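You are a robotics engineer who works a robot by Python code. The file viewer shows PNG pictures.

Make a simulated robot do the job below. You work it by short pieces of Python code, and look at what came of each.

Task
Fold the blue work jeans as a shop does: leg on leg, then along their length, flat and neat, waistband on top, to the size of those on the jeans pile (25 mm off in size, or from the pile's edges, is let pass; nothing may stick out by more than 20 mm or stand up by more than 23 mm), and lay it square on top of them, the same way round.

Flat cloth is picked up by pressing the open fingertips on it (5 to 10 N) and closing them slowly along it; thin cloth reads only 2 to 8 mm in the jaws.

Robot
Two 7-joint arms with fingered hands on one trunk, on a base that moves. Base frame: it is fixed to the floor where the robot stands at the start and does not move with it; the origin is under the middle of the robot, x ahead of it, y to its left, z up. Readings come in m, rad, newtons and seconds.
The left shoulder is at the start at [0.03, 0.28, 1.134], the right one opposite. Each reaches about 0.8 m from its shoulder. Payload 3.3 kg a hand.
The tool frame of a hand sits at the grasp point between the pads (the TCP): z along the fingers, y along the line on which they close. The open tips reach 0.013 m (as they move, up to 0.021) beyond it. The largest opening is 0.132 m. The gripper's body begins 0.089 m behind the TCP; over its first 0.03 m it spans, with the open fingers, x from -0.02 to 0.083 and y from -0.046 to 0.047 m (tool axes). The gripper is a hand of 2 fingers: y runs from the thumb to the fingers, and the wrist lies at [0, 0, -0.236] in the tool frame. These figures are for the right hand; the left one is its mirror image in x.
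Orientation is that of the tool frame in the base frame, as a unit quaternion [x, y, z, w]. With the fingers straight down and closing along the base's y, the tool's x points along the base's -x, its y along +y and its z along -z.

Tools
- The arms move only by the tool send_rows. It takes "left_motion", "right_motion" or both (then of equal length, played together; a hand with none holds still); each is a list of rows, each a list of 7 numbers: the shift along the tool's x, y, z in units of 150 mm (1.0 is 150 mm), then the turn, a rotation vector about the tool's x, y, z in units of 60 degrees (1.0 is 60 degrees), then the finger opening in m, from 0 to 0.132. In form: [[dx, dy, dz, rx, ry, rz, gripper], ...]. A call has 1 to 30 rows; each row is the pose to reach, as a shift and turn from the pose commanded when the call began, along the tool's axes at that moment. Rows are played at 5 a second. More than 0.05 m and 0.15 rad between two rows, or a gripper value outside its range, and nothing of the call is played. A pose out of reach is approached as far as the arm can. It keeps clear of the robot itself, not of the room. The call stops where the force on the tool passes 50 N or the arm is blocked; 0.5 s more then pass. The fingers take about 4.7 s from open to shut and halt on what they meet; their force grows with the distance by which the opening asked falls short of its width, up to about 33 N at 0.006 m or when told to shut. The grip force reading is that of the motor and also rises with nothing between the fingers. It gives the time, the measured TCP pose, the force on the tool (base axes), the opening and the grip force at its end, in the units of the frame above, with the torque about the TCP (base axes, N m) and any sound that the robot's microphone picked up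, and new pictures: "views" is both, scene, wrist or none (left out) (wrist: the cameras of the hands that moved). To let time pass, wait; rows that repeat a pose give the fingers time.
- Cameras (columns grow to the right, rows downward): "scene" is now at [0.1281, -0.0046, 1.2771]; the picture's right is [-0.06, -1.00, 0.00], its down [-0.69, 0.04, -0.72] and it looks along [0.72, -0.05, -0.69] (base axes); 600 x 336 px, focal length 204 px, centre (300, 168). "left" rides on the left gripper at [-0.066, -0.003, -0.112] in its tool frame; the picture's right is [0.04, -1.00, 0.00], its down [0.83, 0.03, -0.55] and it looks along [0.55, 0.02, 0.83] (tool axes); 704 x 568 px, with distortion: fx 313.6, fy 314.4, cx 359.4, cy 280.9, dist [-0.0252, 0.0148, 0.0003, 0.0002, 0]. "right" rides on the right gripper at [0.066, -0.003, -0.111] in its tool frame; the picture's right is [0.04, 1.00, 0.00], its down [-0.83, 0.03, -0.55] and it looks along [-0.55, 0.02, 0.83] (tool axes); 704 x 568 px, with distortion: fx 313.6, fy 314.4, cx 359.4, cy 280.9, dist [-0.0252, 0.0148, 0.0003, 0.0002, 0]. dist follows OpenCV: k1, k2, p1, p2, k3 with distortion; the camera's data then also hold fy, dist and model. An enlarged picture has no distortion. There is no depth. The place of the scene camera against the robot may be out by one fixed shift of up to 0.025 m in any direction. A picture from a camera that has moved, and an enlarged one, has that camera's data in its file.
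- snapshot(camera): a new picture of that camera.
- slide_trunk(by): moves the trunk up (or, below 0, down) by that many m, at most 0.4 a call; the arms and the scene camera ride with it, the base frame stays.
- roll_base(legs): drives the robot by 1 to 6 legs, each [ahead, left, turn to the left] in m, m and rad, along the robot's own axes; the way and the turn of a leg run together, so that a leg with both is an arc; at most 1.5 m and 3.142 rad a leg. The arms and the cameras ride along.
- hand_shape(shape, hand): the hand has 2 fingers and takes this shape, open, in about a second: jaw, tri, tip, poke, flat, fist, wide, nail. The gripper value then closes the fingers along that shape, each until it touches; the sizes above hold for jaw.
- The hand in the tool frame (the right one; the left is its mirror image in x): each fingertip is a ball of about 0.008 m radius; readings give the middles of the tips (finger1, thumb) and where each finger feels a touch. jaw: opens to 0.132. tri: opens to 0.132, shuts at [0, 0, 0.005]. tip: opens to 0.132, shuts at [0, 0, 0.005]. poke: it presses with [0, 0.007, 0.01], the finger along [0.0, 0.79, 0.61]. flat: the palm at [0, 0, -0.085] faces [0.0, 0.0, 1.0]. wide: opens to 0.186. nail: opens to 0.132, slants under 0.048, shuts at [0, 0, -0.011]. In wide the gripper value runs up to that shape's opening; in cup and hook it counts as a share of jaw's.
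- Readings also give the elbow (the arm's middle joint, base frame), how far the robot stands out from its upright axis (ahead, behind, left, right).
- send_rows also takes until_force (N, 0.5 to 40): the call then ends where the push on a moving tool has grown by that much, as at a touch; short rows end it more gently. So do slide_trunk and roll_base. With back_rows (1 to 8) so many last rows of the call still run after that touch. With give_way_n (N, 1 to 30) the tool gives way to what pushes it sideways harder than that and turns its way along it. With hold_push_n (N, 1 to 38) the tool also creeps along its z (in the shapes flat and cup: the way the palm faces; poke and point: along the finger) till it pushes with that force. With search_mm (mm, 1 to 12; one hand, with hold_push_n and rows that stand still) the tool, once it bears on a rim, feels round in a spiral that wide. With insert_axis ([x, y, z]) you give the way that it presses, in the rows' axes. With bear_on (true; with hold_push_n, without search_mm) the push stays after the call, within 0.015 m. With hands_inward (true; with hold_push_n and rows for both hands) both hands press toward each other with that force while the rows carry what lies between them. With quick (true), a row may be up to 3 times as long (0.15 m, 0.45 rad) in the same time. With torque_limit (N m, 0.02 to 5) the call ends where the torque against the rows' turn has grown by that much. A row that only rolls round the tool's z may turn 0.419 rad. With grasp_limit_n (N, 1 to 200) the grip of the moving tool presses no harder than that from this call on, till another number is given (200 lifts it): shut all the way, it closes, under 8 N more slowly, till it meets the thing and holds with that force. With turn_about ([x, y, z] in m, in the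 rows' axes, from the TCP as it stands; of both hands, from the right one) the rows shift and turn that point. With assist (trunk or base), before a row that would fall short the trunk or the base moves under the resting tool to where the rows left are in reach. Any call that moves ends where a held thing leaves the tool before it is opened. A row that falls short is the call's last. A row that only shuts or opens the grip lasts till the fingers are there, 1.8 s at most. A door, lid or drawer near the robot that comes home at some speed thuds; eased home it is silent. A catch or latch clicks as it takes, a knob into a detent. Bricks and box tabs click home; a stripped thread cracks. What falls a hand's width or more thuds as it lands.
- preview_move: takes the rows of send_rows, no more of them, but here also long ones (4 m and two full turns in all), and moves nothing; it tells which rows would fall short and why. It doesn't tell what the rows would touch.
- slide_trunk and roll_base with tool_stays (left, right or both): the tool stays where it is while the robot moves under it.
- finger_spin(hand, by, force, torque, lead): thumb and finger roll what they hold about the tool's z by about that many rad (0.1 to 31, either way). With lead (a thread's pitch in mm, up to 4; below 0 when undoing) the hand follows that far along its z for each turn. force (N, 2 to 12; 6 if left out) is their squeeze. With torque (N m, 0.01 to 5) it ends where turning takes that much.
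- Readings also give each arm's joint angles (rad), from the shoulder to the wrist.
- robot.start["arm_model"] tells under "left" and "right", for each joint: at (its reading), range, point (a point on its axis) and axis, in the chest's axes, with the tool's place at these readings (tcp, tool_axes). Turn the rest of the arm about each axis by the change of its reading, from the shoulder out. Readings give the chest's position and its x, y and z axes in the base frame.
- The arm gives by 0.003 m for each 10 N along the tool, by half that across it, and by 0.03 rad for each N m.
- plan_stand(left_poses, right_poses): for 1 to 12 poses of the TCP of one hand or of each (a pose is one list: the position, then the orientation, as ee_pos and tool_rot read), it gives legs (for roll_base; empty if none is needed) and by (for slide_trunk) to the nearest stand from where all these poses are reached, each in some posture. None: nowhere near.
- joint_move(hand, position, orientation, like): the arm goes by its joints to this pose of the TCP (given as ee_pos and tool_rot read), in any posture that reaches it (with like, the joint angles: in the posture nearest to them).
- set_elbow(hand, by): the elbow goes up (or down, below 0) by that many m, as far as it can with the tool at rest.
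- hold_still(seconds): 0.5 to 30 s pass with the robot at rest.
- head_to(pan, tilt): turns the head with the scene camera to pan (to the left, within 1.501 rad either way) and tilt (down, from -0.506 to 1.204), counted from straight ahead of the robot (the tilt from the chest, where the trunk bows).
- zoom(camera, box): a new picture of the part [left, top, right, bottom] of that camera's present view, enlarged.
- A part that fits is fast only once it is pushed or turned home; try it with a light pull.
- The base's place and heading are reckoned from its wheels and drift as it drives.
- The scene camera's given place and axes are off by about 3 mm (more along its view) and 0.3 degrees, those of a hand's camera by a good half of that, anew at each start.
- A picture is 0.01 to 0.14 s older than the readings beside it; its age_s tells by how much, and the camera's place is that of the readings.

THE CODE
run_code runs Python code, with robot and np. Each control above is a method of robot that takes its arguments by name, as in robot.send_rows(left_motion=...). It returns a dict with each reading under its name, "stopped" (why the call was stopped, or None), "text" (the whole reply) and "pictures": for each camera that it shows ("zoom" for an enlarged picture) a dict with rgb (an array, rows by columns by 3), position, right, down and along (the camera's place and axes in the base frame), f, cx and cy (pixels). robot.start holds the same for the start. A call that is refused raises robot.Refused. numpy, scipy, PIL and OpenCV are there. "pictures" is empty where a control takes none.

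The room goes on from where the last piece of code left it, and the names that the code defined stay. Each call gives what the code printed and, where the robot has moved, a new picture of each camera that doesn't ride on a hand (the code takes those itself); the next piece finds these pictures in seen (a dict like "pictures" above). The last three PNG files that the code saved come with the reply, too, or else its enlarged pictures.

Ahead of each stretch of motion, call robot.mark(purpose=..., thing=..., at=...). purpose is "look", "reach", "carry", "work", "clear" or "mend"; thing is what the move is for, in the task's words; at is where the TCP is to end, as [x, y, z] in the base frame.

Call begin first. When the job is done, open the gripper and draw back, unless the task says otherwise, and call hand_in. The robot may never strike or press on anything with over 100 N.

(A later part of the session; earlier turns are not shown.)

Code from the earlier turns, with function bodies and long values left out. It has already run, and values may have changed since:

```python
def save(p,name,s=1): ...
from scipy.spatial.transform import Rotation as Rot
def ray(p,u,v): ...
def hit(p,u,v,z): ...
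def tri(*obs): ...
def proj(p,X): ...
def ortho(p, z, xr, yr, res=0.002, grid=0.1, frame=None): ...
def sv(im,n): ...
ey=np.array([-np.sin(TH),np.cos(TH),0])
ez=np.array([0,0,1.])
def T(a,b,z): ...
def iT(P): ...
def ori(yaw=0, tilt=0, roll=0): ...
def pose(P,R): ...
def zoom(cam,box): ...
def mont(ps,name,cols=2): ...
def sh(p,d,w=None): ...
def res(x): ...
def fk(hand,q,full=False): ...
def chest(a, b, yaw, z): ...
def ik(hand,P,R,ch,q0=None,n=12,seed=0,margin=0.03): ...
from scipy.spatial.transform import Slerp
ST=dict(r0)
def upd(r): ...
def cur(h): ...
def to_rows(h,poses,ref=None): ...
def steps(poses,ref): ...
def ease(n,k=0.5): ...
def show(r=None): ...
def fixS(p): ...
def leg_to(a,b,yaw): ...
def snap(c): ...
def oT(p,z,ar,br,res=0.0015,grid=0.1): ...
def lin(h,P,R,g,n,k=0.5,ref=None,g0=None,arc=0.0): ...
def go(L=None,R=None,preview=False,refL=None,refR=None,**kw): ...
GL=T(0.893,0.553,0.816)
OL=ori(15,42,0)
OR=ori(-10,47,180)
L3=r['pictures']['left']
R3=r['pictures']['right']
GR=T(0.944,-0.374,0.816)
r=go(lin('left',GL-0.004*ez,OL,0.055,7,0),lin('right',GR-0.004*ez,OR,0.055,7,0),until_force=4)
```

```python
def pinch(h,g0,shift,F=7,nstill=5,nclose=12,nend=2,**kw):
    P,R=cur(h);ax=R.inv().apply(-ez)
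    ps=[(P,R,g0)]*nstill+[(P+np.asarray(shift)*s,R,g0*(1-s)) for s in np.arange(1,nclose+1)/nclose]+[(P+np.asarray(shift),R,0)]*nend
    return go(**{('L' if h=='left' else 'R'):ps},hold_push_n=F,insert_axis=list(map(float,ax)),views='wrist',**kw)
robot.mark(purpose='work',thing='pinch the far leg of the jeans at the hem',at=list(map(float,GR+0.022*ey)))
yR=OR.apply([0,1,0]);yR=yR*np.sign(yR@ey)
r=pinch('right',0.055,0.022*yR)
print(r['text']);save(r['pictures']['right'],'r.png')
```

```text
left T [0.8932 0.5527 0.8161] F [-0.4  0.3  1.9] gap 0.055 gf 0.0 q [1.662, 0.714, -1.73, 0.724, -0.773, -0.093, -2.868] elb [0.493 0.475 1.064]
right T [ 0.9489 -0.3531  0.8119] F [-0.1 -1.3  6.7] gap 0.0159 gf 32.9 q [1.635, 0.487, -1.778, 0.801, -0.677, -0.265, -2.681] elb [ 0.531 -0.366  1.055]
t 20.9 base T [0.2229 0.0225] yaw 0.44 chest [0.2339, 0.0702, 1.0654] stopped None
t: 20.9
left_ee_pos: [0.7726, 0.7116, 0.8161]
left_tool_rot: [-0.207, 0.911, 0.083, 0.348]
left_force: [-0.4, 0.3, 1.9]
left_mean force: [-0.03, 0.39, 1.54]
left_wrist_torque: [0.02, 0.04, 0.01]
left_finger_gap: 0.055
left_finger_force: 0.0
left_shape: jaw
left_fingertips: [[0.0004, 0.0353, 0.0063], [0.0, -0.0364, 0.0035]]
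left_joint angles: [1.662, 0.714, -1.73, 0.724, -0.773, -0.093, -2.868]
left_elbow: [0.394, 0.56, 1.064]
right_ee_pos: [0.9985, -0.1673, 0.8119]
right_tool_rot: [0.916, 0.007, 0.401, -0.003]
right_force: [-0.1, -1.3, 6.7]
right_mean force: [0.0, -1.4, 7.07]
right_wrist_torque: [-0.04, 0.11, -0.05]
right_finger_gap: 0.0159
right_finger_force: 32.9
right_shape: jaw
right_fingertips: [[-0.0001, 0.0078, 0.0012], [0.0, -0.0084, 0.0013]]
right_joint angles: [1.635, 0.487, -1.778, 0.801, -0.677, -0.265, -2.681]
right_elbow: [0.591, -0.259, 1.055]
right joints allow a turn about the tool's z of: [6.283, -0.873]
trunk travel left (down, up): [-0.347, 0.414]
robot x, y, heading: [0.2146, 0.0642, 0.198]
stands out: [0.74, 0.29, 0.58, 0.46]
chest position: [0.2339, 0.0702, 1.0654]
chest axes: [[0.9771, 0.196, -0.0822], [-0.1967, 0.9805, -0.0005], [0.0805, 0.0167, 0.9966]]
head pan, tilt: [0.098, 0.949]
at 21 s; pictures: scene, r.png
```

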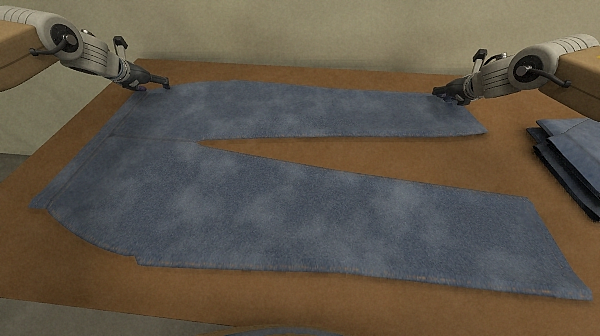

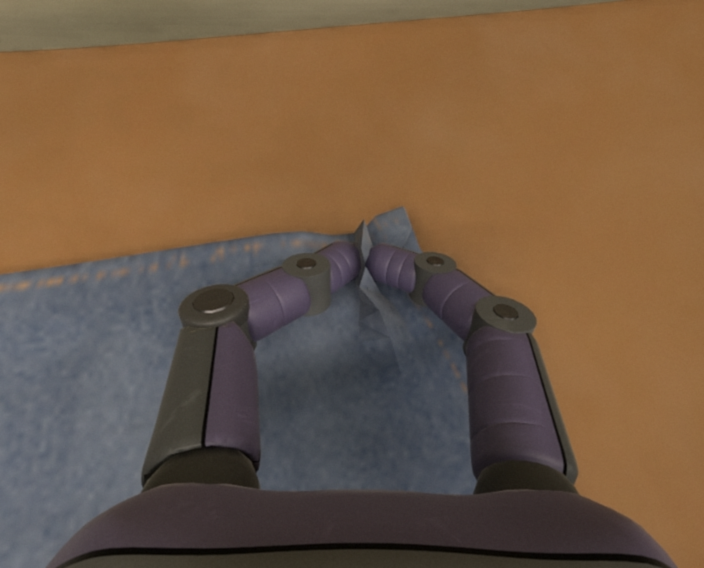

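```python
Zr=zoom('right',[270,170,460,323])
robot.mark(purpose='work',thing='pinch the far leg of the jeans at the waist',at=list(map(float,GL-0.022*ey)))
yL=OL.apply([0,1,0]);yL=-yL*np.sign(yL@ey)
r=pinch('left',0.055,0.022*yL)
print(ST['left_fingertips']);Zl=zoom('left',[270,170,460,323]);mont([Zl,Zr,r['pictures']['left']],'m1.png')
```

```text
left T [0.8969 0.5412 0.8157] F [ 0.  -2.2  5. ] gap 0.0122 gf 0.1 q [1.658, 0.705, -1.721, 0.742, -0.77, -0.106, -2.845] elb [0.495 0.474 1.063]
right T [ 0.9491 -0.3529  0.8122] F [-0.2 -0.5  4. ] gap 0.0156 gf 32.7 q [1.637, 0.487, -1.778, 0.803, -0.677, -0.265, -2.681] elb [ 0.532 -0.365  1.055]
t 24.0 base T [0.2229 0.0225] yaw 0.44 chest [0.2339, 0.0697, 1.0653] stopped stopped in row 13 (left hand): the held thing left the tool; the commanded pose is now the measured one
[[0.0007, 0.0155, 0.0046], [0.0, -0.0151, 0.005]]
at 24 s; pictures: scene, m1.png
```

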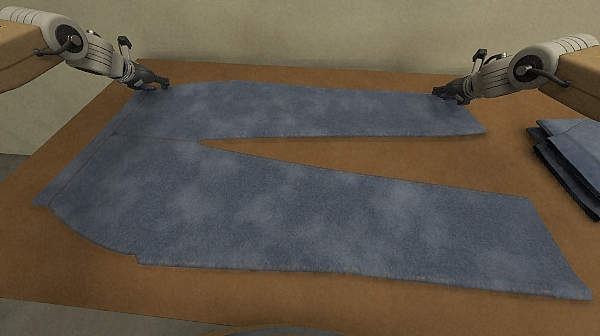

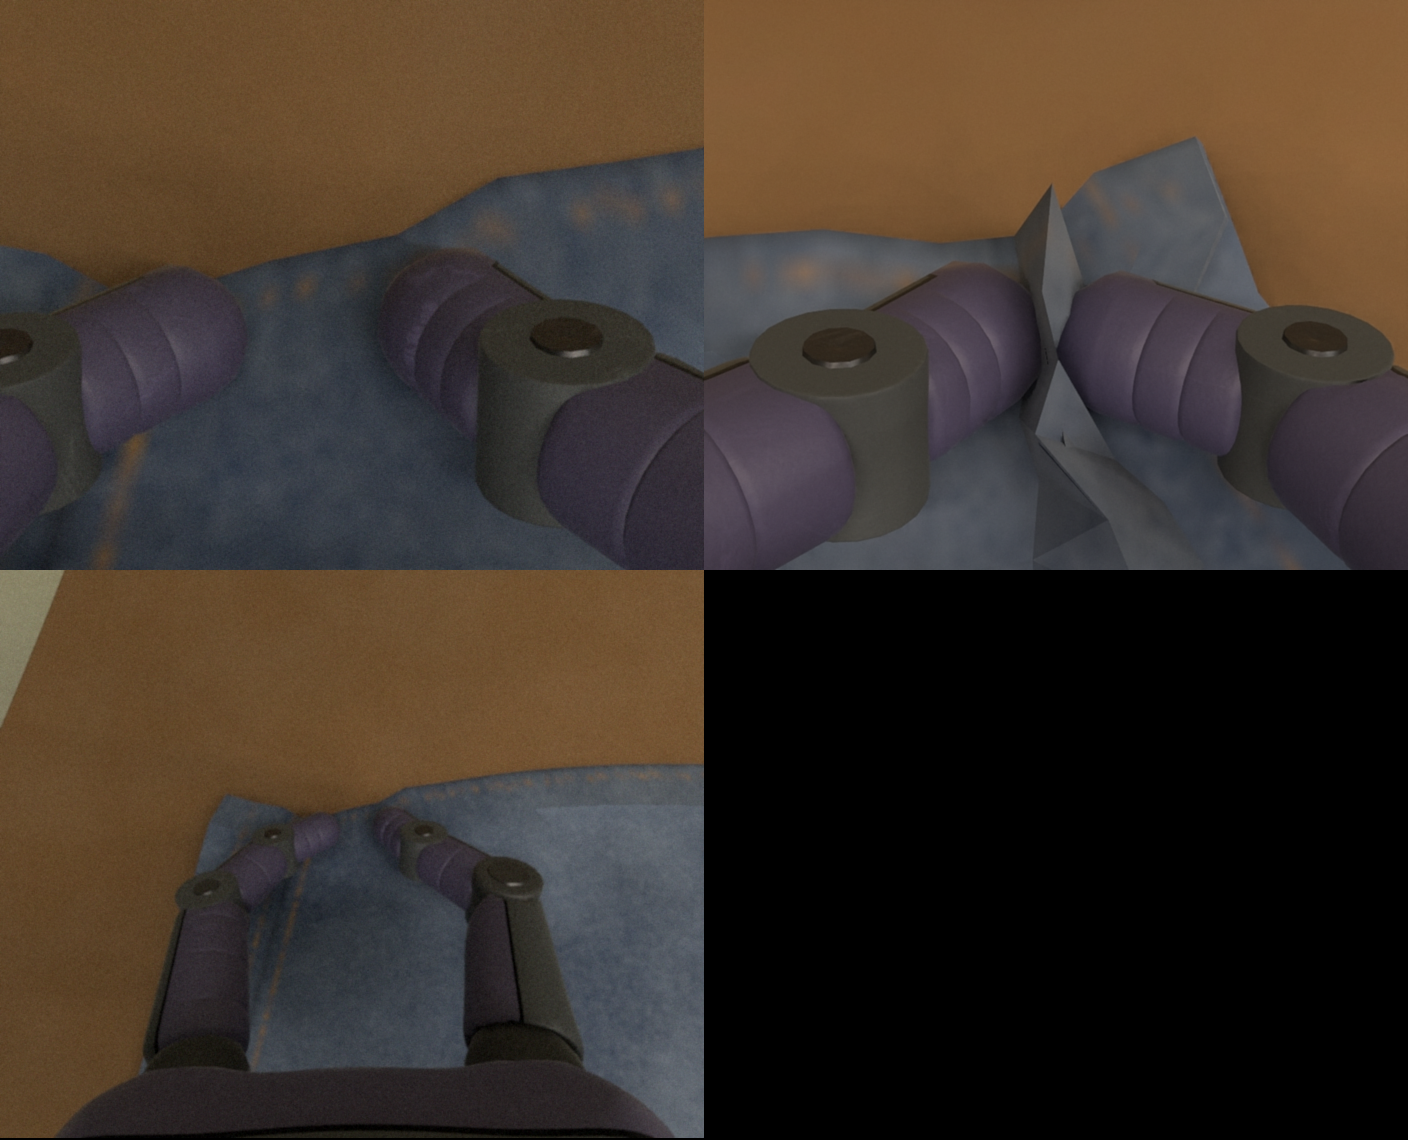

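```python
P,R=cur('left');ax=R.inv().apply(-ez)
ps=[(P,R,0.0122)]*4+[(P,R,0.008),(P,R,0.004),(P,R,0),(P,R,0),(P,R,0)]
r=go(L=ps,hold_push_n=8,insert_axis=list(map(float,ax)),views='wrist')
print(r['text']);Zl=zoom('left',[270,170,460,323]);mont([Zl,r['pictures']['left']],'m1.png')
```

```text
left T [0.8967 0.5418 0.8154] F [-1.4 -1.3  7.8] gap 0.0 gf 33.6 q [1.656, 0.703, -1.724, 0.74, -0.766, -0.108, -2.845] elb [0.495 0.473 1.062]
right T [ 0.9488 -0.3532  0.8122] F [-0.1  0.1  3.8] gap 0.0154 gf 33.3 q [1.635, 0.485, -1.778, 0.799, -0.677, -0.264, -2.681] elb [ 0.532 -0.365  1.055]
t 27.9 base T [0.2229 0.0225] yaw 0.44 chest [0.2336, 0.0695, 1.0654] stopped None
t: 27.9
left_ee_pos: [0.7781, 0.7016, 0.8154]
left_tool_rot: [-0.208, 0.909, 0.079, 0.351]
left_force: [-1.4, -1.3, 7.8]
left_mean force: [-1.67, -1.57, 8.89]
left_wrist_torque: [0.03, 0.03, 0.04]
left_finger_gap: 0.0
left_finger_force: 33.6
left_shape: jaw
left_fingertips: [[-0.0005, 0.0067, 0.0066], [-0.0007, -0.0042, 0.0047]]
left_joint angles: [1.656, 0.703, -1.724, 0.74, -0.766, -0.108, -2.845]
left_elbow: [0.397, 0.558, 1.062]
right_ee_pos: [0.9985, -0.1674, 0.8122]
right_tool_rot: [0.916, 0.007, 0.401, -0.003]
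right_force: [-0.1, 0.1, 3.8]
right_mean force: [0.06, 0.42, 3.86]
right_wrist_torque: [-0.05, 0.13, -0.07]
right_finger_gap: 0.0154
right_finger_force: 33.3
right_shape: jaw
right_fingertips: [[-0.0001, 0.0078, 0.0012], [0.0, -0.0084, 0.0013]]
right_joint angles: [1.635, 0.485, -1.778, 0.799, -0.677, -0.264, -2.681]
right_elbow: [0.591, -0.258, 1.055]
left joints allow a turn about the tool's z of: [0.698, -6.283]
trunk travel left (down, up): [-0.347, 0.414]
robot x, y, heading: [0.2146, 0.0642, 0.198]
stands out: [0.74, 0.29, 0.56, 0.46]
chest position: [0.2336, 0.0695, 1.0654]
chest axes: [[0.9772, 0.1961, -0.0818], [-0.1967, 0.9805, 0.0001], [0.0802, 0.016, 0.9966]]
head pan, tilt: [0.098, 0.949]
at 28 s; pictures: scene, m1.png
```

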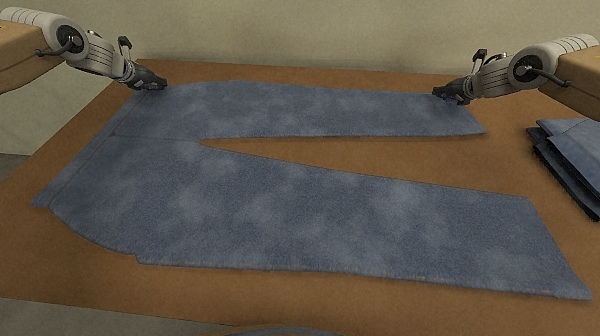

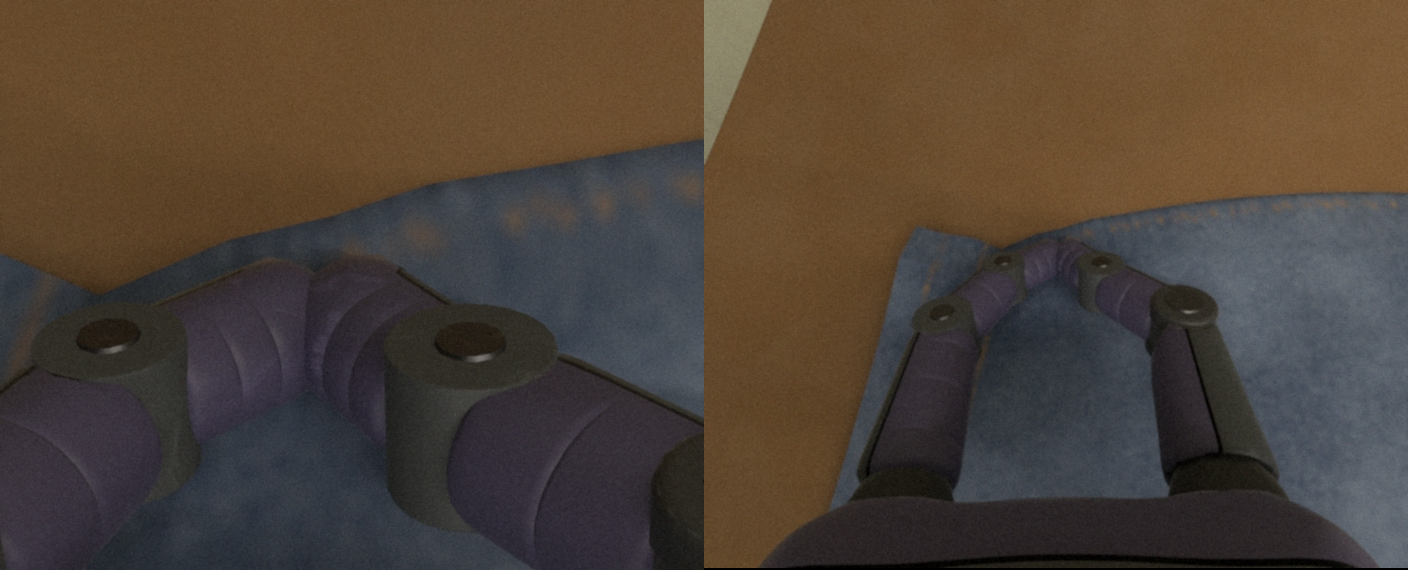

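```python
Za=fixS(zoom('scene',[410,70,510,146]));Zb=fixS(zoom('scene',[100,60,220,140]))
L4=snap('left');R4=snap('right')
mont([Za,Zb],'m1.png')
mont([oT(L4,0.805,(0.78,1.0),(0.43,0.67),0.0004,0.02),oT(R4,0.805,(0.80,1.02),(-0.48,-0.24),0.0004,0.02)],'o1.png')
```

```text
at 28 s; pictures: m1.png, o1.png
```

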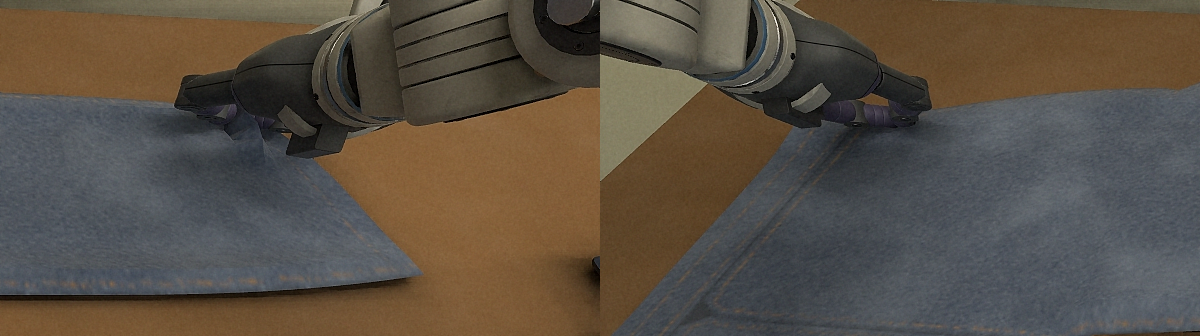

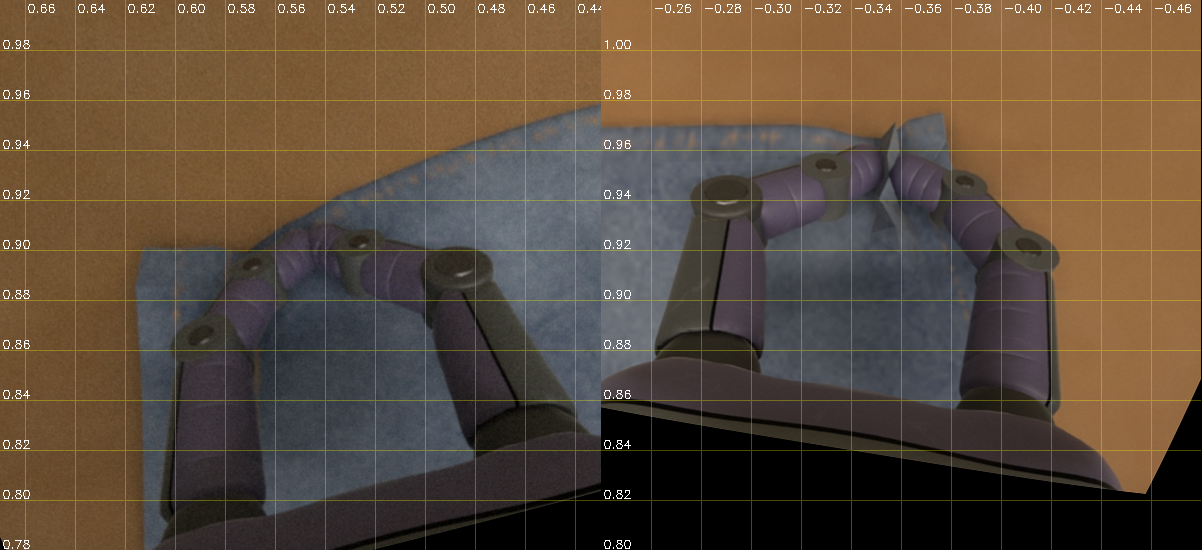

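```python
GL=T(0.901,0.530,0.816);OL=ori(20,42,0)
robot.mark(purpose='mend',thing='pinch the far leg of the jeans at the hip anew',at=list(map(float,GL)))
P,R=cur('left');sl=Slerp([0,1],Rot.concatenate([R,OL]))
ps=[(P+0.008*ez,R,0.0)]+[(P+0.012*ez+(GL-P)*s,sl(s),0.078*s) for s in np.arange(1,15)/14]
r=go(L=ps)
r=go(L=lin('left',GL-0.003*ez,OL,0.078,4,0),until_force=4,views='wrist')
La=r['pictures']['left']
yL=OL.apply([0,1,0]);yL=-yL*np.sign(yL@ey)
r=pinch('left',0.078,0.028*yL,F=9,nstill=6,nclose=21,nend=2)
print(ST['left_fingertips']);Zl=zoom('left',[270,170,460,323]);mont([La,r['pictures']['left'],Zl],'m1.png')
```

```text
left T [0.9007 0.5307 0.8242] F [ 0.  -0.1 -0.1] gap 0.077 gf 0.1 q [1.681, 0.646, -1.712, 0.73, -0.838, -0.197, -2.747] elb [0.504 0.459 1.069]
right T [ 0.9492 -0.3529  0.8122] F [-0.3  0.   3.6] gap 0.0154 gf 32.8 q [1.637, 0.49, -1.778, 0.808, -0.679, -0.267, -2.679] elb [ 0.531 -0.366  1.056]
t 31.2 base T [0.2229 0.0225] yaw 0.44 chest [0.2346, 0.0703, 1.0654] stopped None
left T [0.9011 0.5306 0.8158] F [-0.3 -0.6  1.5] gap 0.077 gf 0.1 q [1.66, 0.651, -1.714, 0.738, -0.81, -0.204, -2.742] elb [0.503 0.46  1.063]
right T [ 0.9489 -0.3531  0.8123] F [ 0.3 -0.1  3.4] gap 0.0147 gf 33.3 q [1.637, 0.49, -1.778, 0.81, -0.679, -0.267, -2.679] elb [ 0.531 -0.367  1.056]
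t 32.7 base T [0.2229 0.0225] yaw 0.44 chest [0.2344, 0.0701, 1.0654] stopped stopped in row 4 (left hand): the force on the tool changed by as much as was asked; the commanded pose now lies on the row's line, as far along as the tool got
left T [0.9098 0.5059 0.8122] F [-1.9  2.9  8.7] gap 0.0161 gf 32.7 q [1.648, 0.588, -1.714, 0.717, -0.81, -0.236, -2.707] elb [0.512 0.445 1.061]
right T [ 0.9486 -0.3533  0.8124] F [0.3 0.  3.3] gap 0.0145 gf 32.5 q [1.637, 0.487, -1.778, 0.803, -0.679, -0.265, -2.681] elb [ 0.531 -0.366  1.056]
t 38.7 base T [0.2229 0.0225] yaw 0.44 chest [0.2336, 0.0697, 1.0654] stopped None
[[0.0004, 0.0064, -0.0002], [0.0, -0.0094, 0.0013]]
at 39 s; pictures: scene, m1.png
```

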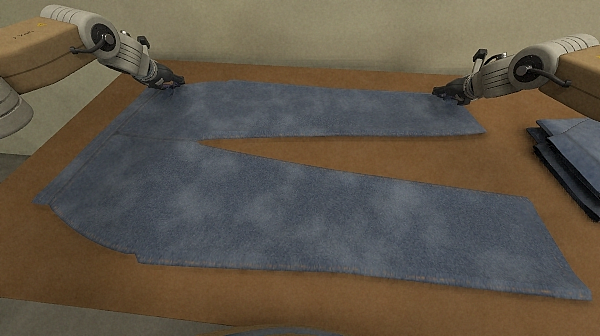

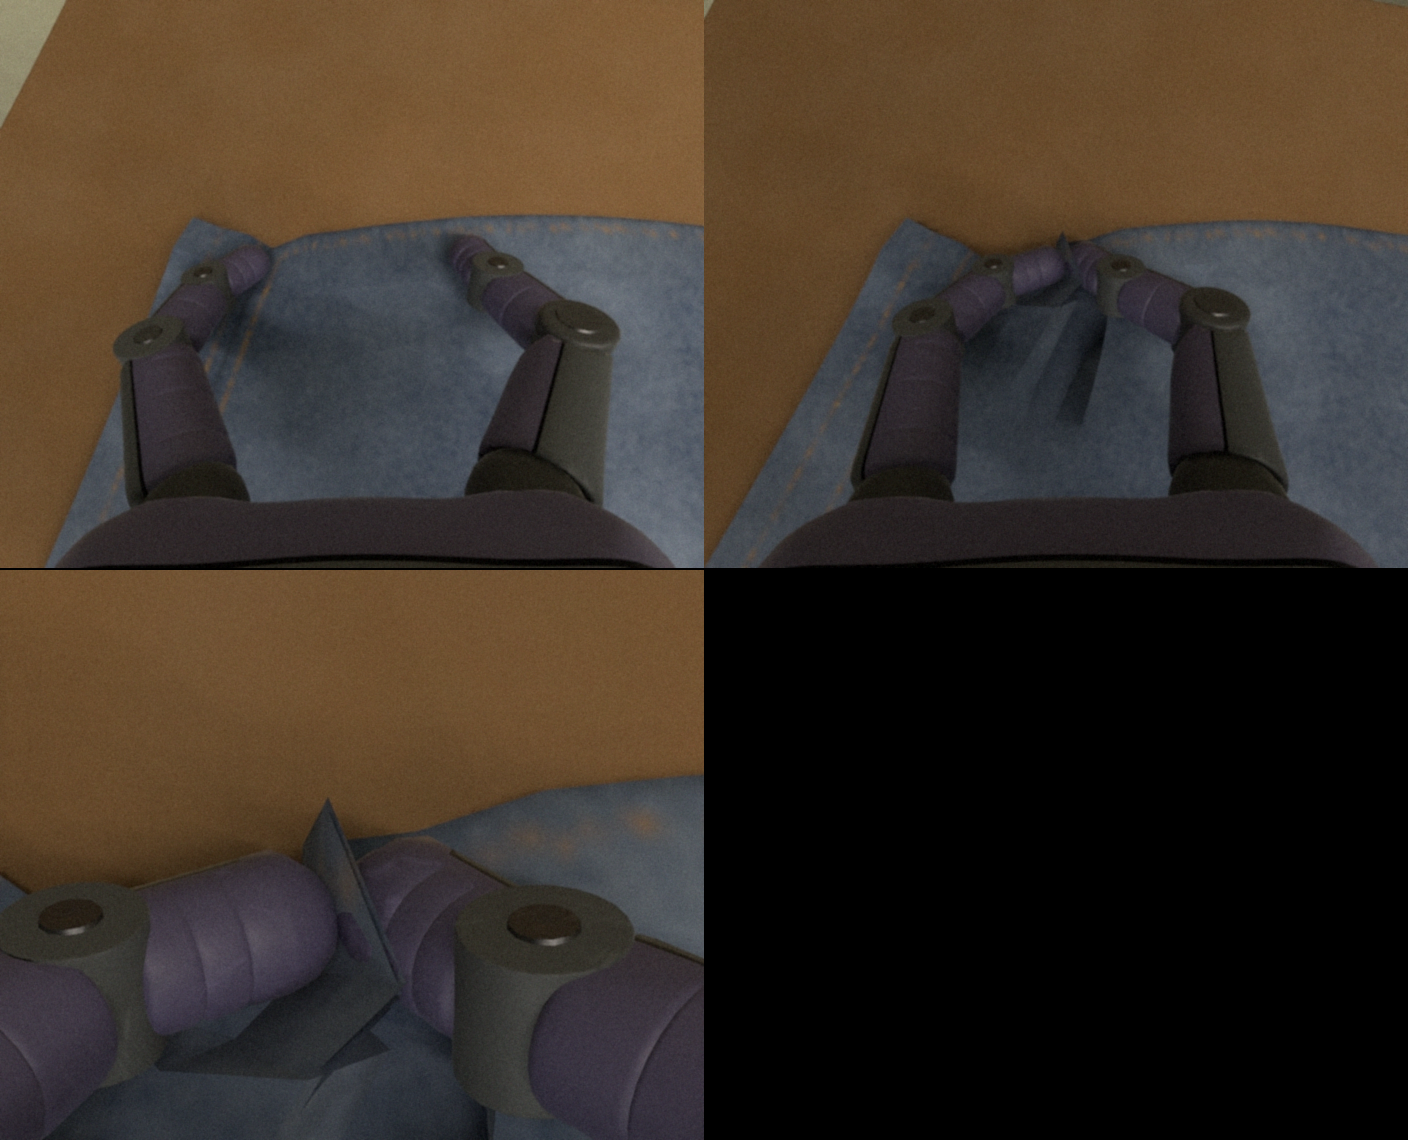

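```python
S3=snap('scene');sv(oT(S3,0.805,(0.3,1.15),(-1.0,0.8)),'o0.png')
PL0,OL=cur('left');PR0,OR=cur('right');pl0=iT(PL0);pr0=iT(PR0);AX=0.692
def arcpt(p0,phi,k=1.0):
    r_=(p0[0]-AX)*k;return T(AX+r_*np.cos(phi),p0[1],0.816+r_*np.sin(phi))
n=14;ph=np.radians(60)*ease(n,0.6)
kk=1-0.045*np.sin(ph/ph[-1]*np.pi/2)
pl=[(arcpt(pl0,p,k),OL,0) for p,k in zip(ph,kk)];pr=[(arcpt(pr0,p,k),OR,0) for p,k in zip(ph,kk)]
print(iT(pl[-1][0]),iT(pr[-1][0]));t=go(pl,pr,preview=True)
if 'every row is in reach' in t:
    robot.mark(purpose='work',thing='fold the jeans leg on leg',at=list(map(float,T(0.44,-0.353,0.83))))
    r=go(pl,pr,views='wrist');mont([r['pictures']['left'],r['pictures']['right']],'m1.png');save(snap('scene'),'s.png',2)
```

```text
[0.7959878  0.50589255 0.99611215] [ 0.81453409 -0.35325207  1.02823527]
every row is in reach
left fingertips at the last pose, as now bent (base frame): [[0.685, 0.651, 0.993], [0.693, 0.639, 0.992]]
right fingertips at the last pose, as now bent (base frame): [[0.868, -0.201, 1.027], [0.867, -0.184, 1.028]]
left T [0.7965 0.5038 0.9927] F [ 0.2 -1.8 -1.7] gap 0.0074 gf 32.6 q [2.215, 0.908, -1.791, 1.442, -1.349, -0.244, -2.334] elb [0.428 0.518 1.168]
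right T [ 0.8137 -0.353   1.0283] F [-0.1  2.4 -0.3] gap 0.0138 gf 32.3 q [2.283, 0.806, -1.798, 1.602, -1.309, -0.234, -2.213] elb [ 0.444 -0.445  1.191]
t 42.0 base T [0.2229 0.0225] yaw 0.44 chest [0.2338, 0.07, 1.0656] stopped None
at 43 s; pictures: scene, o0.png, m1.png, s.png
```

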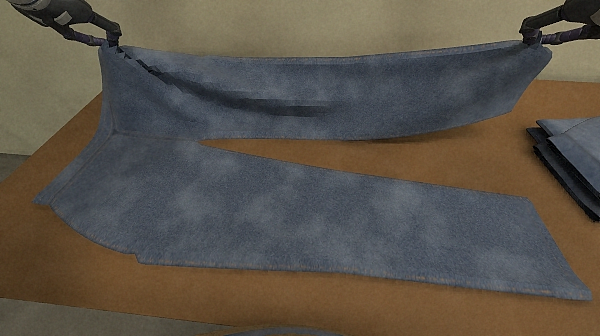

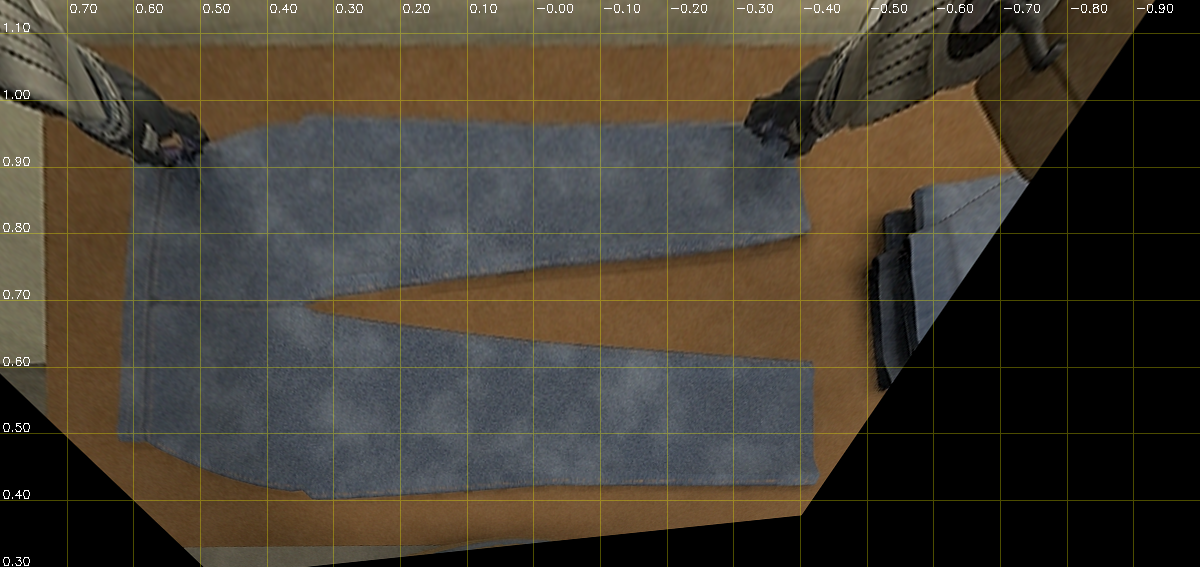

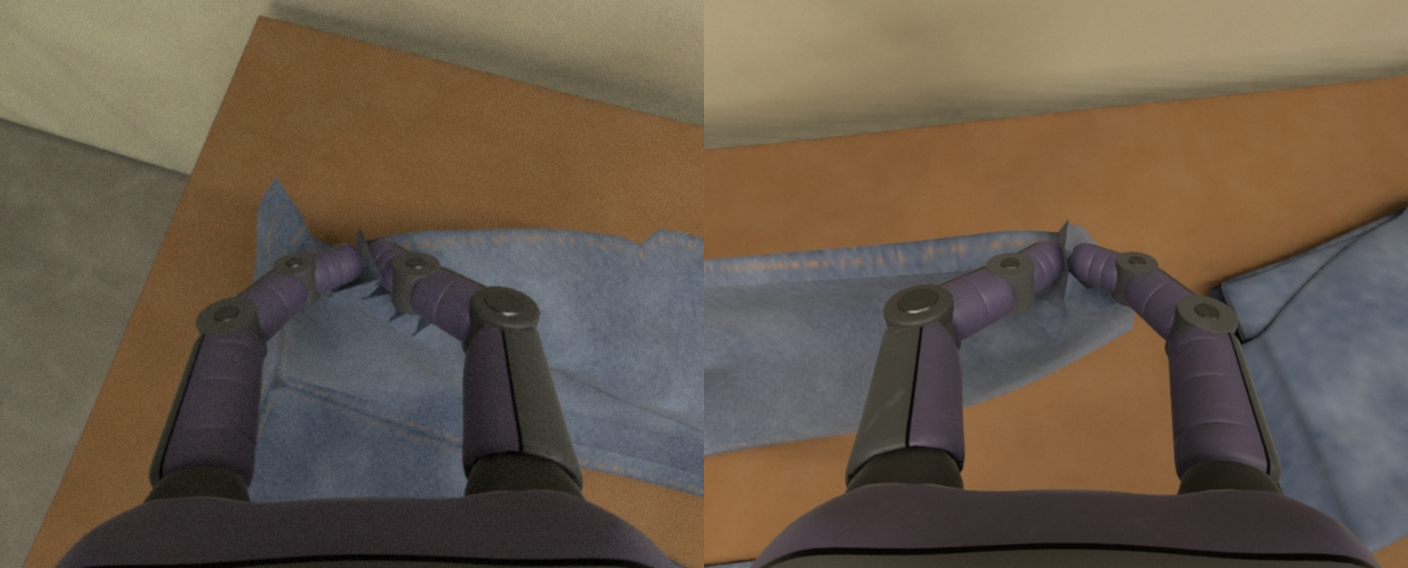

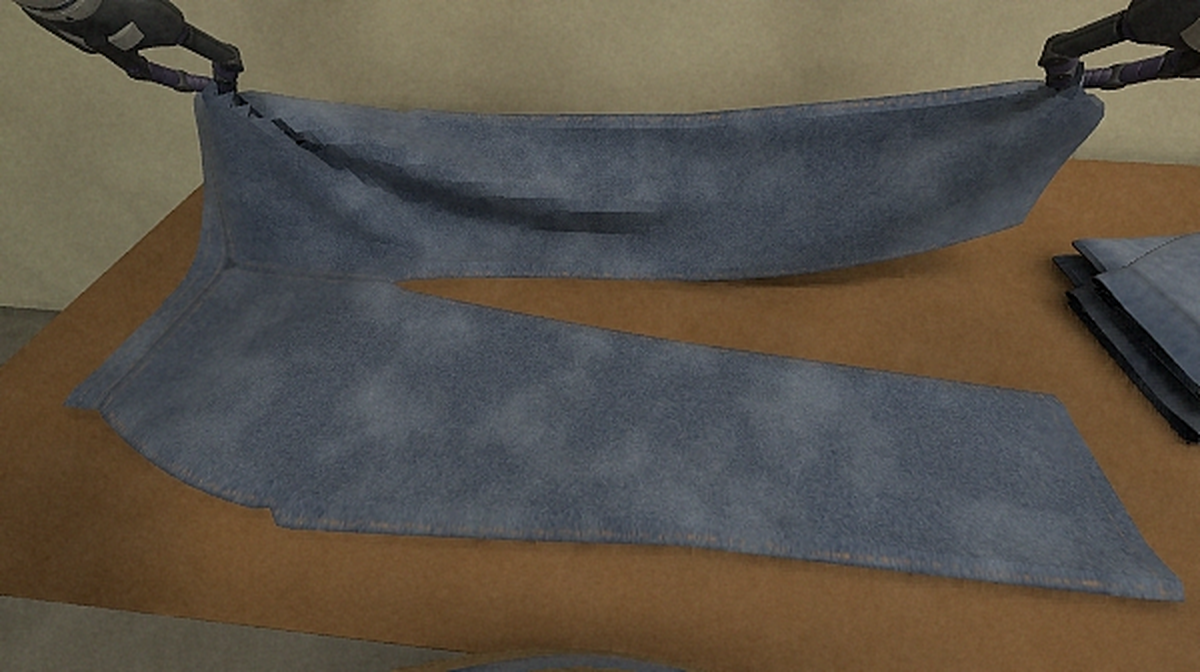

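```python
n=8;s_=ease(n,0.6);ph=np.radians(60+30*s_)
pl=[(arcpt(pl0,p,0.955+0.065*s),OL,0) for p,s in zip(ph,s_)];pr=[(arcpt(pr0,p,0.955+0.145*s)-0.003*s*ey,OR,0) for p,s in zip(ph,s_)]
print(iT(pl[-1][0]),iT(pr[-1][0]));t=go(pl,pr,preview=True)
if 'every row is in reach' in t:
    r=go(pl,pr,views='wrist');mont([r['pictures']['left'],r['pictures']['right']],'m1.png');save(snap('scene'),'s.png',2)
```

```text
[0.692      0.50589255 1.03813101] [ 0.692      -0.35625207  1.09827749]
every row is in reach
left fingertips at the last pose, as now bent (base frame): [[0.583, 0.634, 1.037], [0.592, 0.622, 1.035]]
right fingertips at the last pose, as now bent (base frame): [[0.749, -0.227, 1.097], [0.748, -0.21, 1.098]]
left T [0.6923 0.5062 1.0373] F [ 0.5 -1.8 -1.6] gap 0.0074 gf 33.4 q [2.716, 1.07, -2.093, 1.88, -1.482, -0.065, -2.105] elb [0.344 0.549 1.199]
right T [ 0.6925 -0.3558  1.0974] F [ 0.   2.2 -0.4] gap 0.0138 gf 32.7 q [2.852, 0.899, -2.059, 2.016, -1.421, 0.07, -1.951] elb [ 0.347 -0.468  1.248]
t 45.9 base T [0.2229 0.0225] yaw 0.56 chest [0.2327, 0.0698, 1.0656] stopped None
at 47 s; pictures: scene, m1.png, s.png
```

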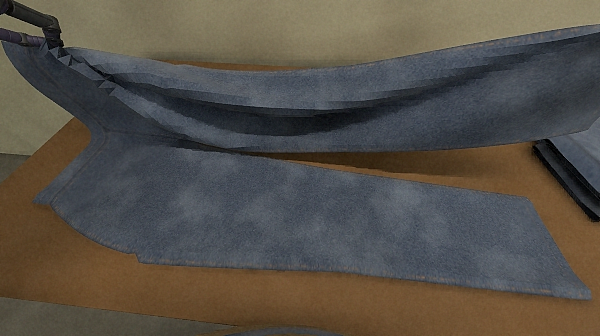

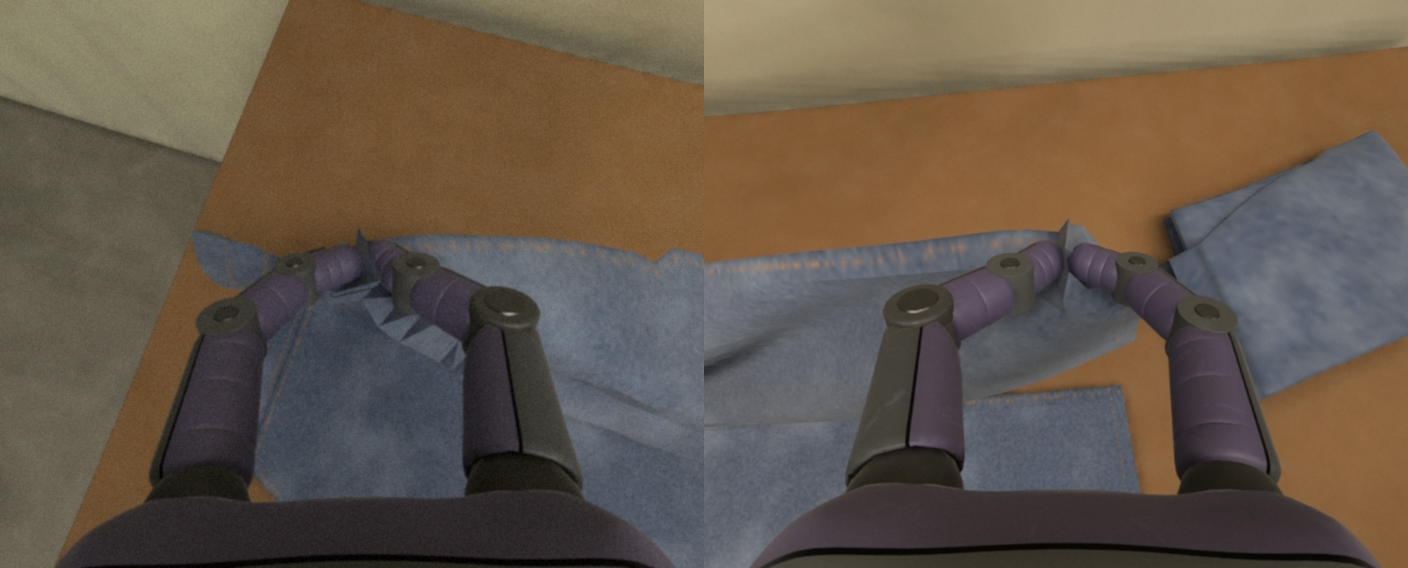

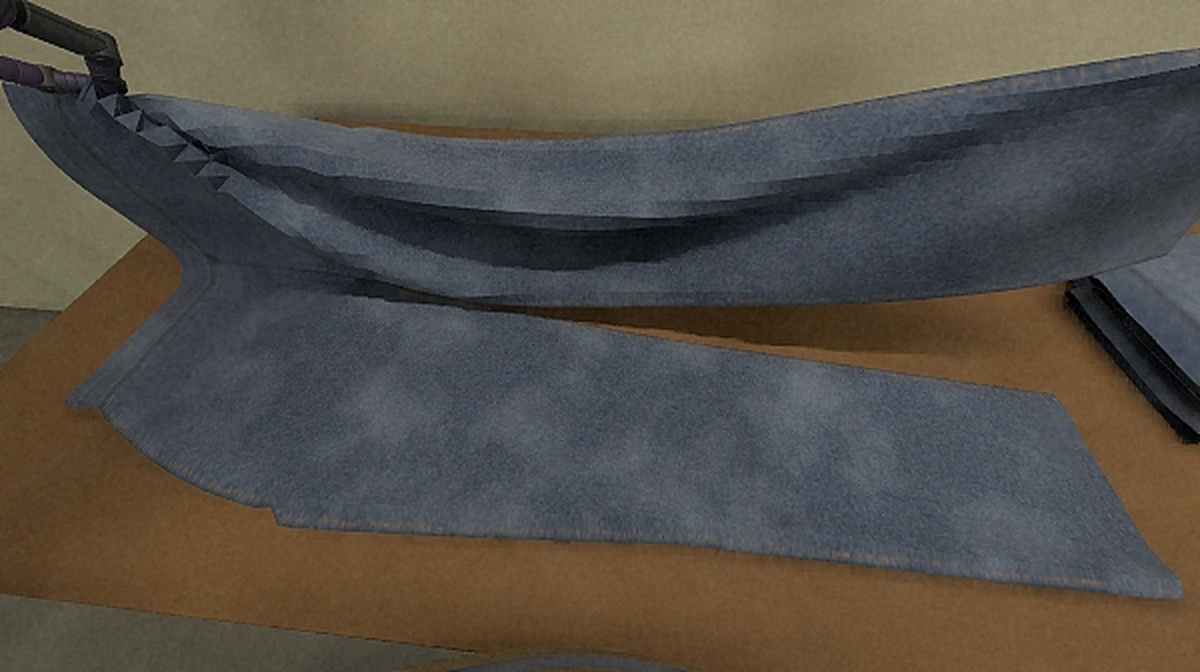

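```python
PL,_=cur('left');PR,_=cur('right')
r=go(lin('left',PL+0.016*ey,OL,0,6,0),lin('right',PR-0.020*ey,OR,0,6,0),until_force=3.5,views='wrist')
mont([r['pictures']['left'],r['pictures']['right']],'m1.png');save(snap('scene'),'s.png',2)
```

```text
left T [0.6927 0.5208 1.038 ] F [ 1.2 -4.3 -1.8] gap 0.0074 gf 33.2 q [2.717, 1.098, -2.096, 1.85, -1.482, -0.082, -2.157] elb [0.341 0.554 1.194]
right T [ 0.692  -0.3751  1.0982] F [-0.7  5.1 -0.4] gap 0.0133 gf 32.6 q [2.862, 0.951, -2.068, 1.988, -1.433, 0.065, -2.032] elb [ 0.341 -0.478  1.238]
t 50.5 base T [0.2229 0.0225] yaw 0.44 chest [0.2327, 0.0697, 1.0656] stopped None
at 52 s; pictures: scene, m1.png, s.png
```

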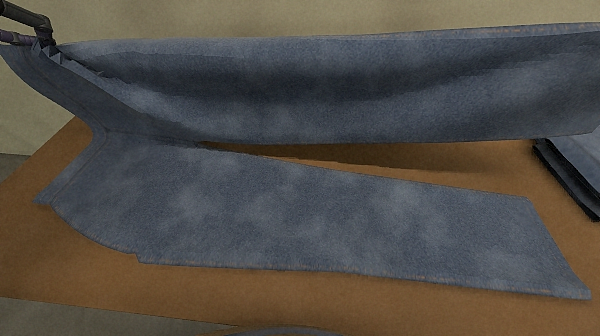

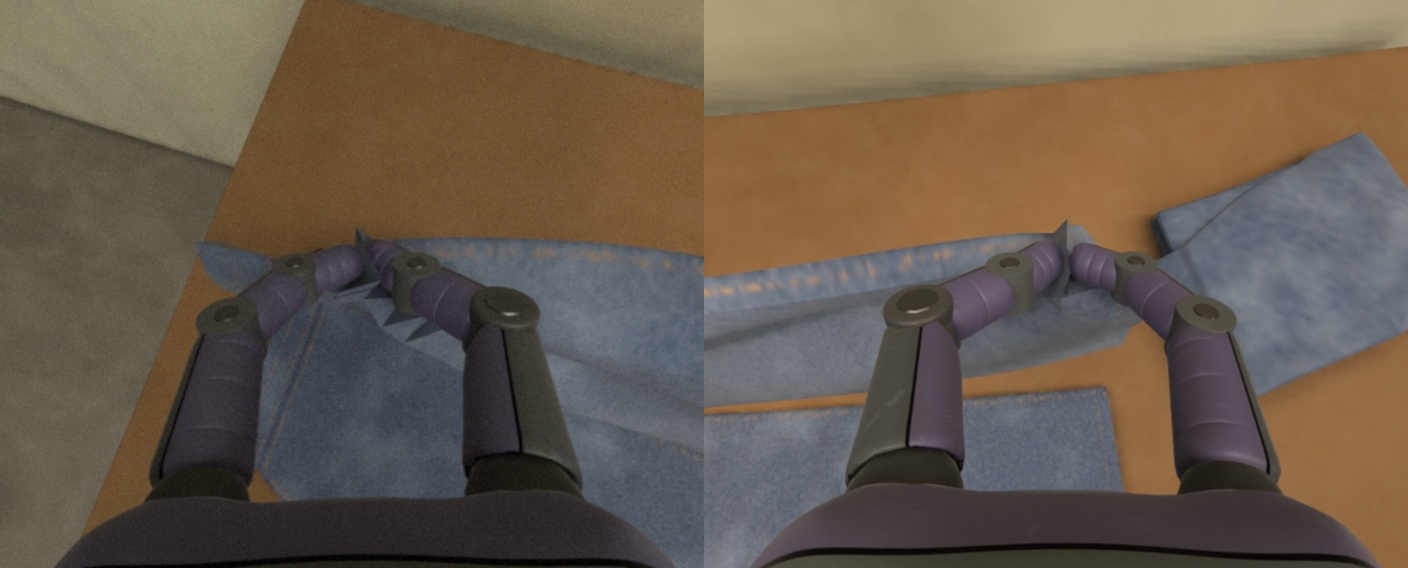

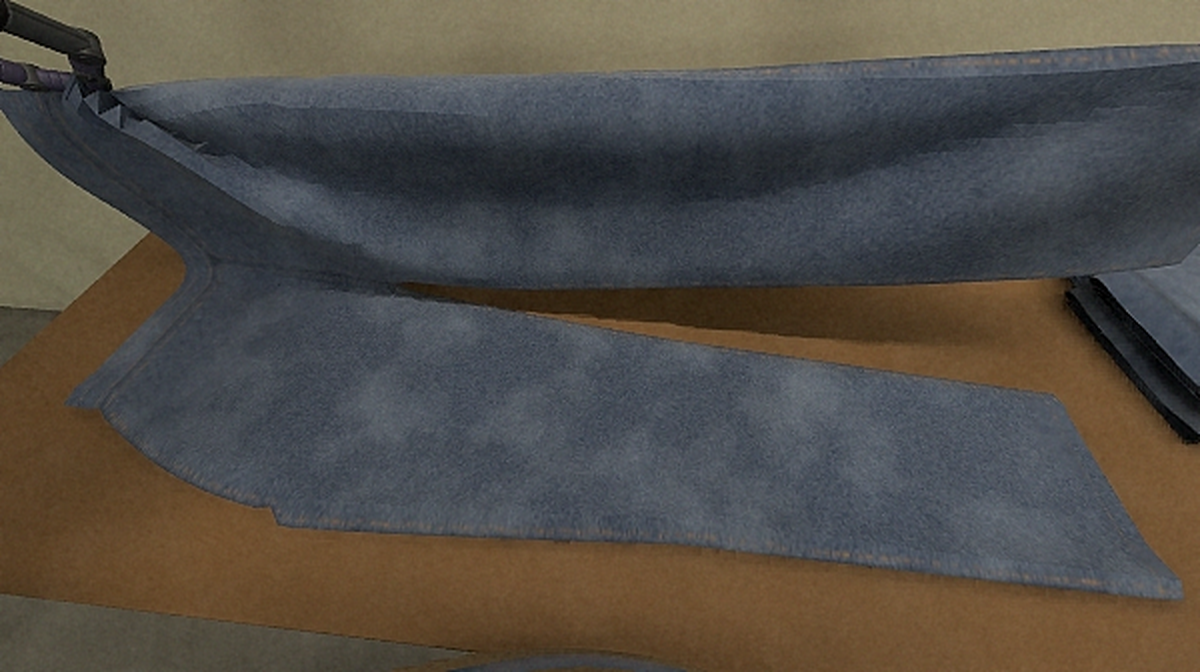

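```python
PL,_=cur('left');PR,_=cur('right');pl1=iT(PL);pr1=iT(PR)
def downpath(tl,tr,yl,yr,hend,n=20,shift=0.0):
    s_=ease(n,0.6);out=[]
    for p1,rr_,t0,t1,y0,y1,roll in((pl1,0.213,42,tl,20,yl,0),(pr1,0.255,47,tr,-10,yr,180)):
        r0_=p1[2]-0.816;phe=np.pi-np.arcsin(hend/rr_);ps=[]
        for s in s_:
            ph=np.pi/2+(phe-np.pi/2)*s;r_=r0_+(rr_-r0_)*min(1,s*2.5)-0.012*np.sin(np.pi*s)
            u=min(1,s*1.25)
            ps.append((T(AX+r_*np.cos(ph)+shift,p1[1],0.816+r_*np.sin(ph)),ori(y0+(y1-y0)*u,t0+(t1-t0)*u,roll),0))
        out.append(ps)
    return out
for shift in (0.22,0.27):
  for tl in (75,90,105):
    a,b=downpath(tl,tl,10,-5,0.05,shift=shift);print(shift,tl);t=robot.preview_move(left_motion=to_rows('left',a),right_motion=to_rows('right',b))['text'];print(t[:700])
```

```text
0.22 75
left hand would fall short: row 1, 15 (row 1: joint 3 at its end (1 is at the shoulder); short by 0.003 m and 0.0 rad; another posture of the arm reaches the last pose; with assist the robot looks for a place from which the rows are in reach)
right hand would fall short: row 15, 16, 17, 18, 19, 20 (row 15: joint 7 at its end (1 is at the shoulder); short by 0.017 m and 0.035 rad; another posture of the arm reaches the last pose; with assist the robot looks for a place from which the rows are in reach)
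left fingertips at the last pose, as now bent (base frame): [[0.594, 0.653, 0.866], [0.601, 0.639, 0.865]]
right fingertips at the last pose, as now bent (base frame): [[0.724, -0.252, 0.866], 
0.22 90
left hand would fall short: row 12, 13, 14, 15, 16, 17, 18, 19, 20 (row 12: joint 3, 7 at its end (1 is at the shoulder); short by 0.009 m and 0.035 rad; another posture of the arm reaches the last pose; with assist the robot looks for a place from which the rows are in reach)
right hand would fall short: row 12, 13, 14, 15, 16, 17, 18, 19, 20 (row 12: joint 7 at its end (1 is at the shoulder); short by 0.011 m and 0.035 rad; another posture of the arm reaches the last pose; with assist the robot looks for a place from which the rows are in reach)
left fingertips at the last pose, as now bent (base frame): [[0.594, 0.653, 0.866], [0.601, 0.639, 0.866]]
right fingertips at the last pose, as n
0.22 105
left hand would fall short: row 11, 12, 13, 14, 15, 16, 17, 18, 19, 20 (row 11: joint 3, 7 at its end (1 is at the shoulder); short by 0.018 m and 0.087 rad; another posture of the arm reaches the last pose; with assist the robot looks for a place from which the rows are in reach)
right hand would fall short: row 11, 12, 13, 14, 15, 16, 17, 18, 19, 20 (row 11: joint 3, 7 at its end (1 is at the shoulder); short by 0.023 m and 0.087 rad; another posture of the arm reaches the last pose; with assist the robot looks for a place from which the rows are in reach)
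left fingertips at the last pose, as now bent (base frame): [[0.594, 0.653, 0.867], [0.601, 0.639, 0.867]]
right fingertips at the last
0.27 75
left hand would fall short: row 1, 2, 3, 16, 17, 18, 19, 20 (row 1: joint 3 at its end (1 is at the shoulder); short by 0.054 m and 0.0 rad; another posture of the arm reaches the last pose; with assist the robot looks for a place from which the rows are in reach)
right hand would fall short: row 1, 15, 16, 17, 18, 19, 20 (row 1: joint 3 at its end (1 is at the shoulder); short by 0.021 m and 0.0 rad; another posture of the arm reaches the last pose; with assist the robot looks for a place from which the rows are in reach)
left fingertips at the last pose, as now bent (base frame): [[0.643, 0.662, 0.866], [0.65, 0.648, 0.865]]
right fingertips at the last pose, as now bent (base frame): [[0.
0.27 90
left hand would fall short: row 1, 2, 3, 13, 14, 15, 16, 17, 18, 19, 20 (row 1: joint 3 at its end (1 is at the shoulder); short by 0.052 m and 0.0 rad; another posture of the arm reaches the last pose; with assist the robot looks for a place from which the rows are in reach)
right hand would fall short: row 1, 13, 14, 15, 16, 17, 18, 19, 20 (row 1: joint 3 at its end (1 is at the shoulder); short by 0.018 m and 0.0 rad; another posture of the arm reaches the last pose; with assist the robot looks for a place from which the rows are in reach)
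left fingertips at the last pose, as now bent (base frame): [[0.643, 0.662, 0.866], [0.65, 0.648, 0.866]]
right fingertips at the last pose, as now ben
0.27 105
left hand would fall short: row 1, 2, 11, 12, 13, 14, 15, 16, 17, 18, 19, 20 (row 1: joint 3 at its end (1 is at the shoulder); short by 0.049 m and 0.0 rad; another posture of the arm reaches the last pose; with assist the robot looks for a place from which the rows are in reach)
right hand would fall short: row 1, 11, 12, 13, 14, 15, 16, 17, 18, 19, 20 (row 1: joint 3 at its end (1 is at the shoulder); short by 0.017 m and 0.0 rad; another posture of the arm reaches the last pose; with assist the robot looks for a place from which the rows are in reach)
left fingertips at the last pose, as now bent (base frame): [[0.643, 0.662, 0.867], [0.65, 0.648, 0.867]]
right fingertips at the last pos
at 52 s; pictures: scene
```

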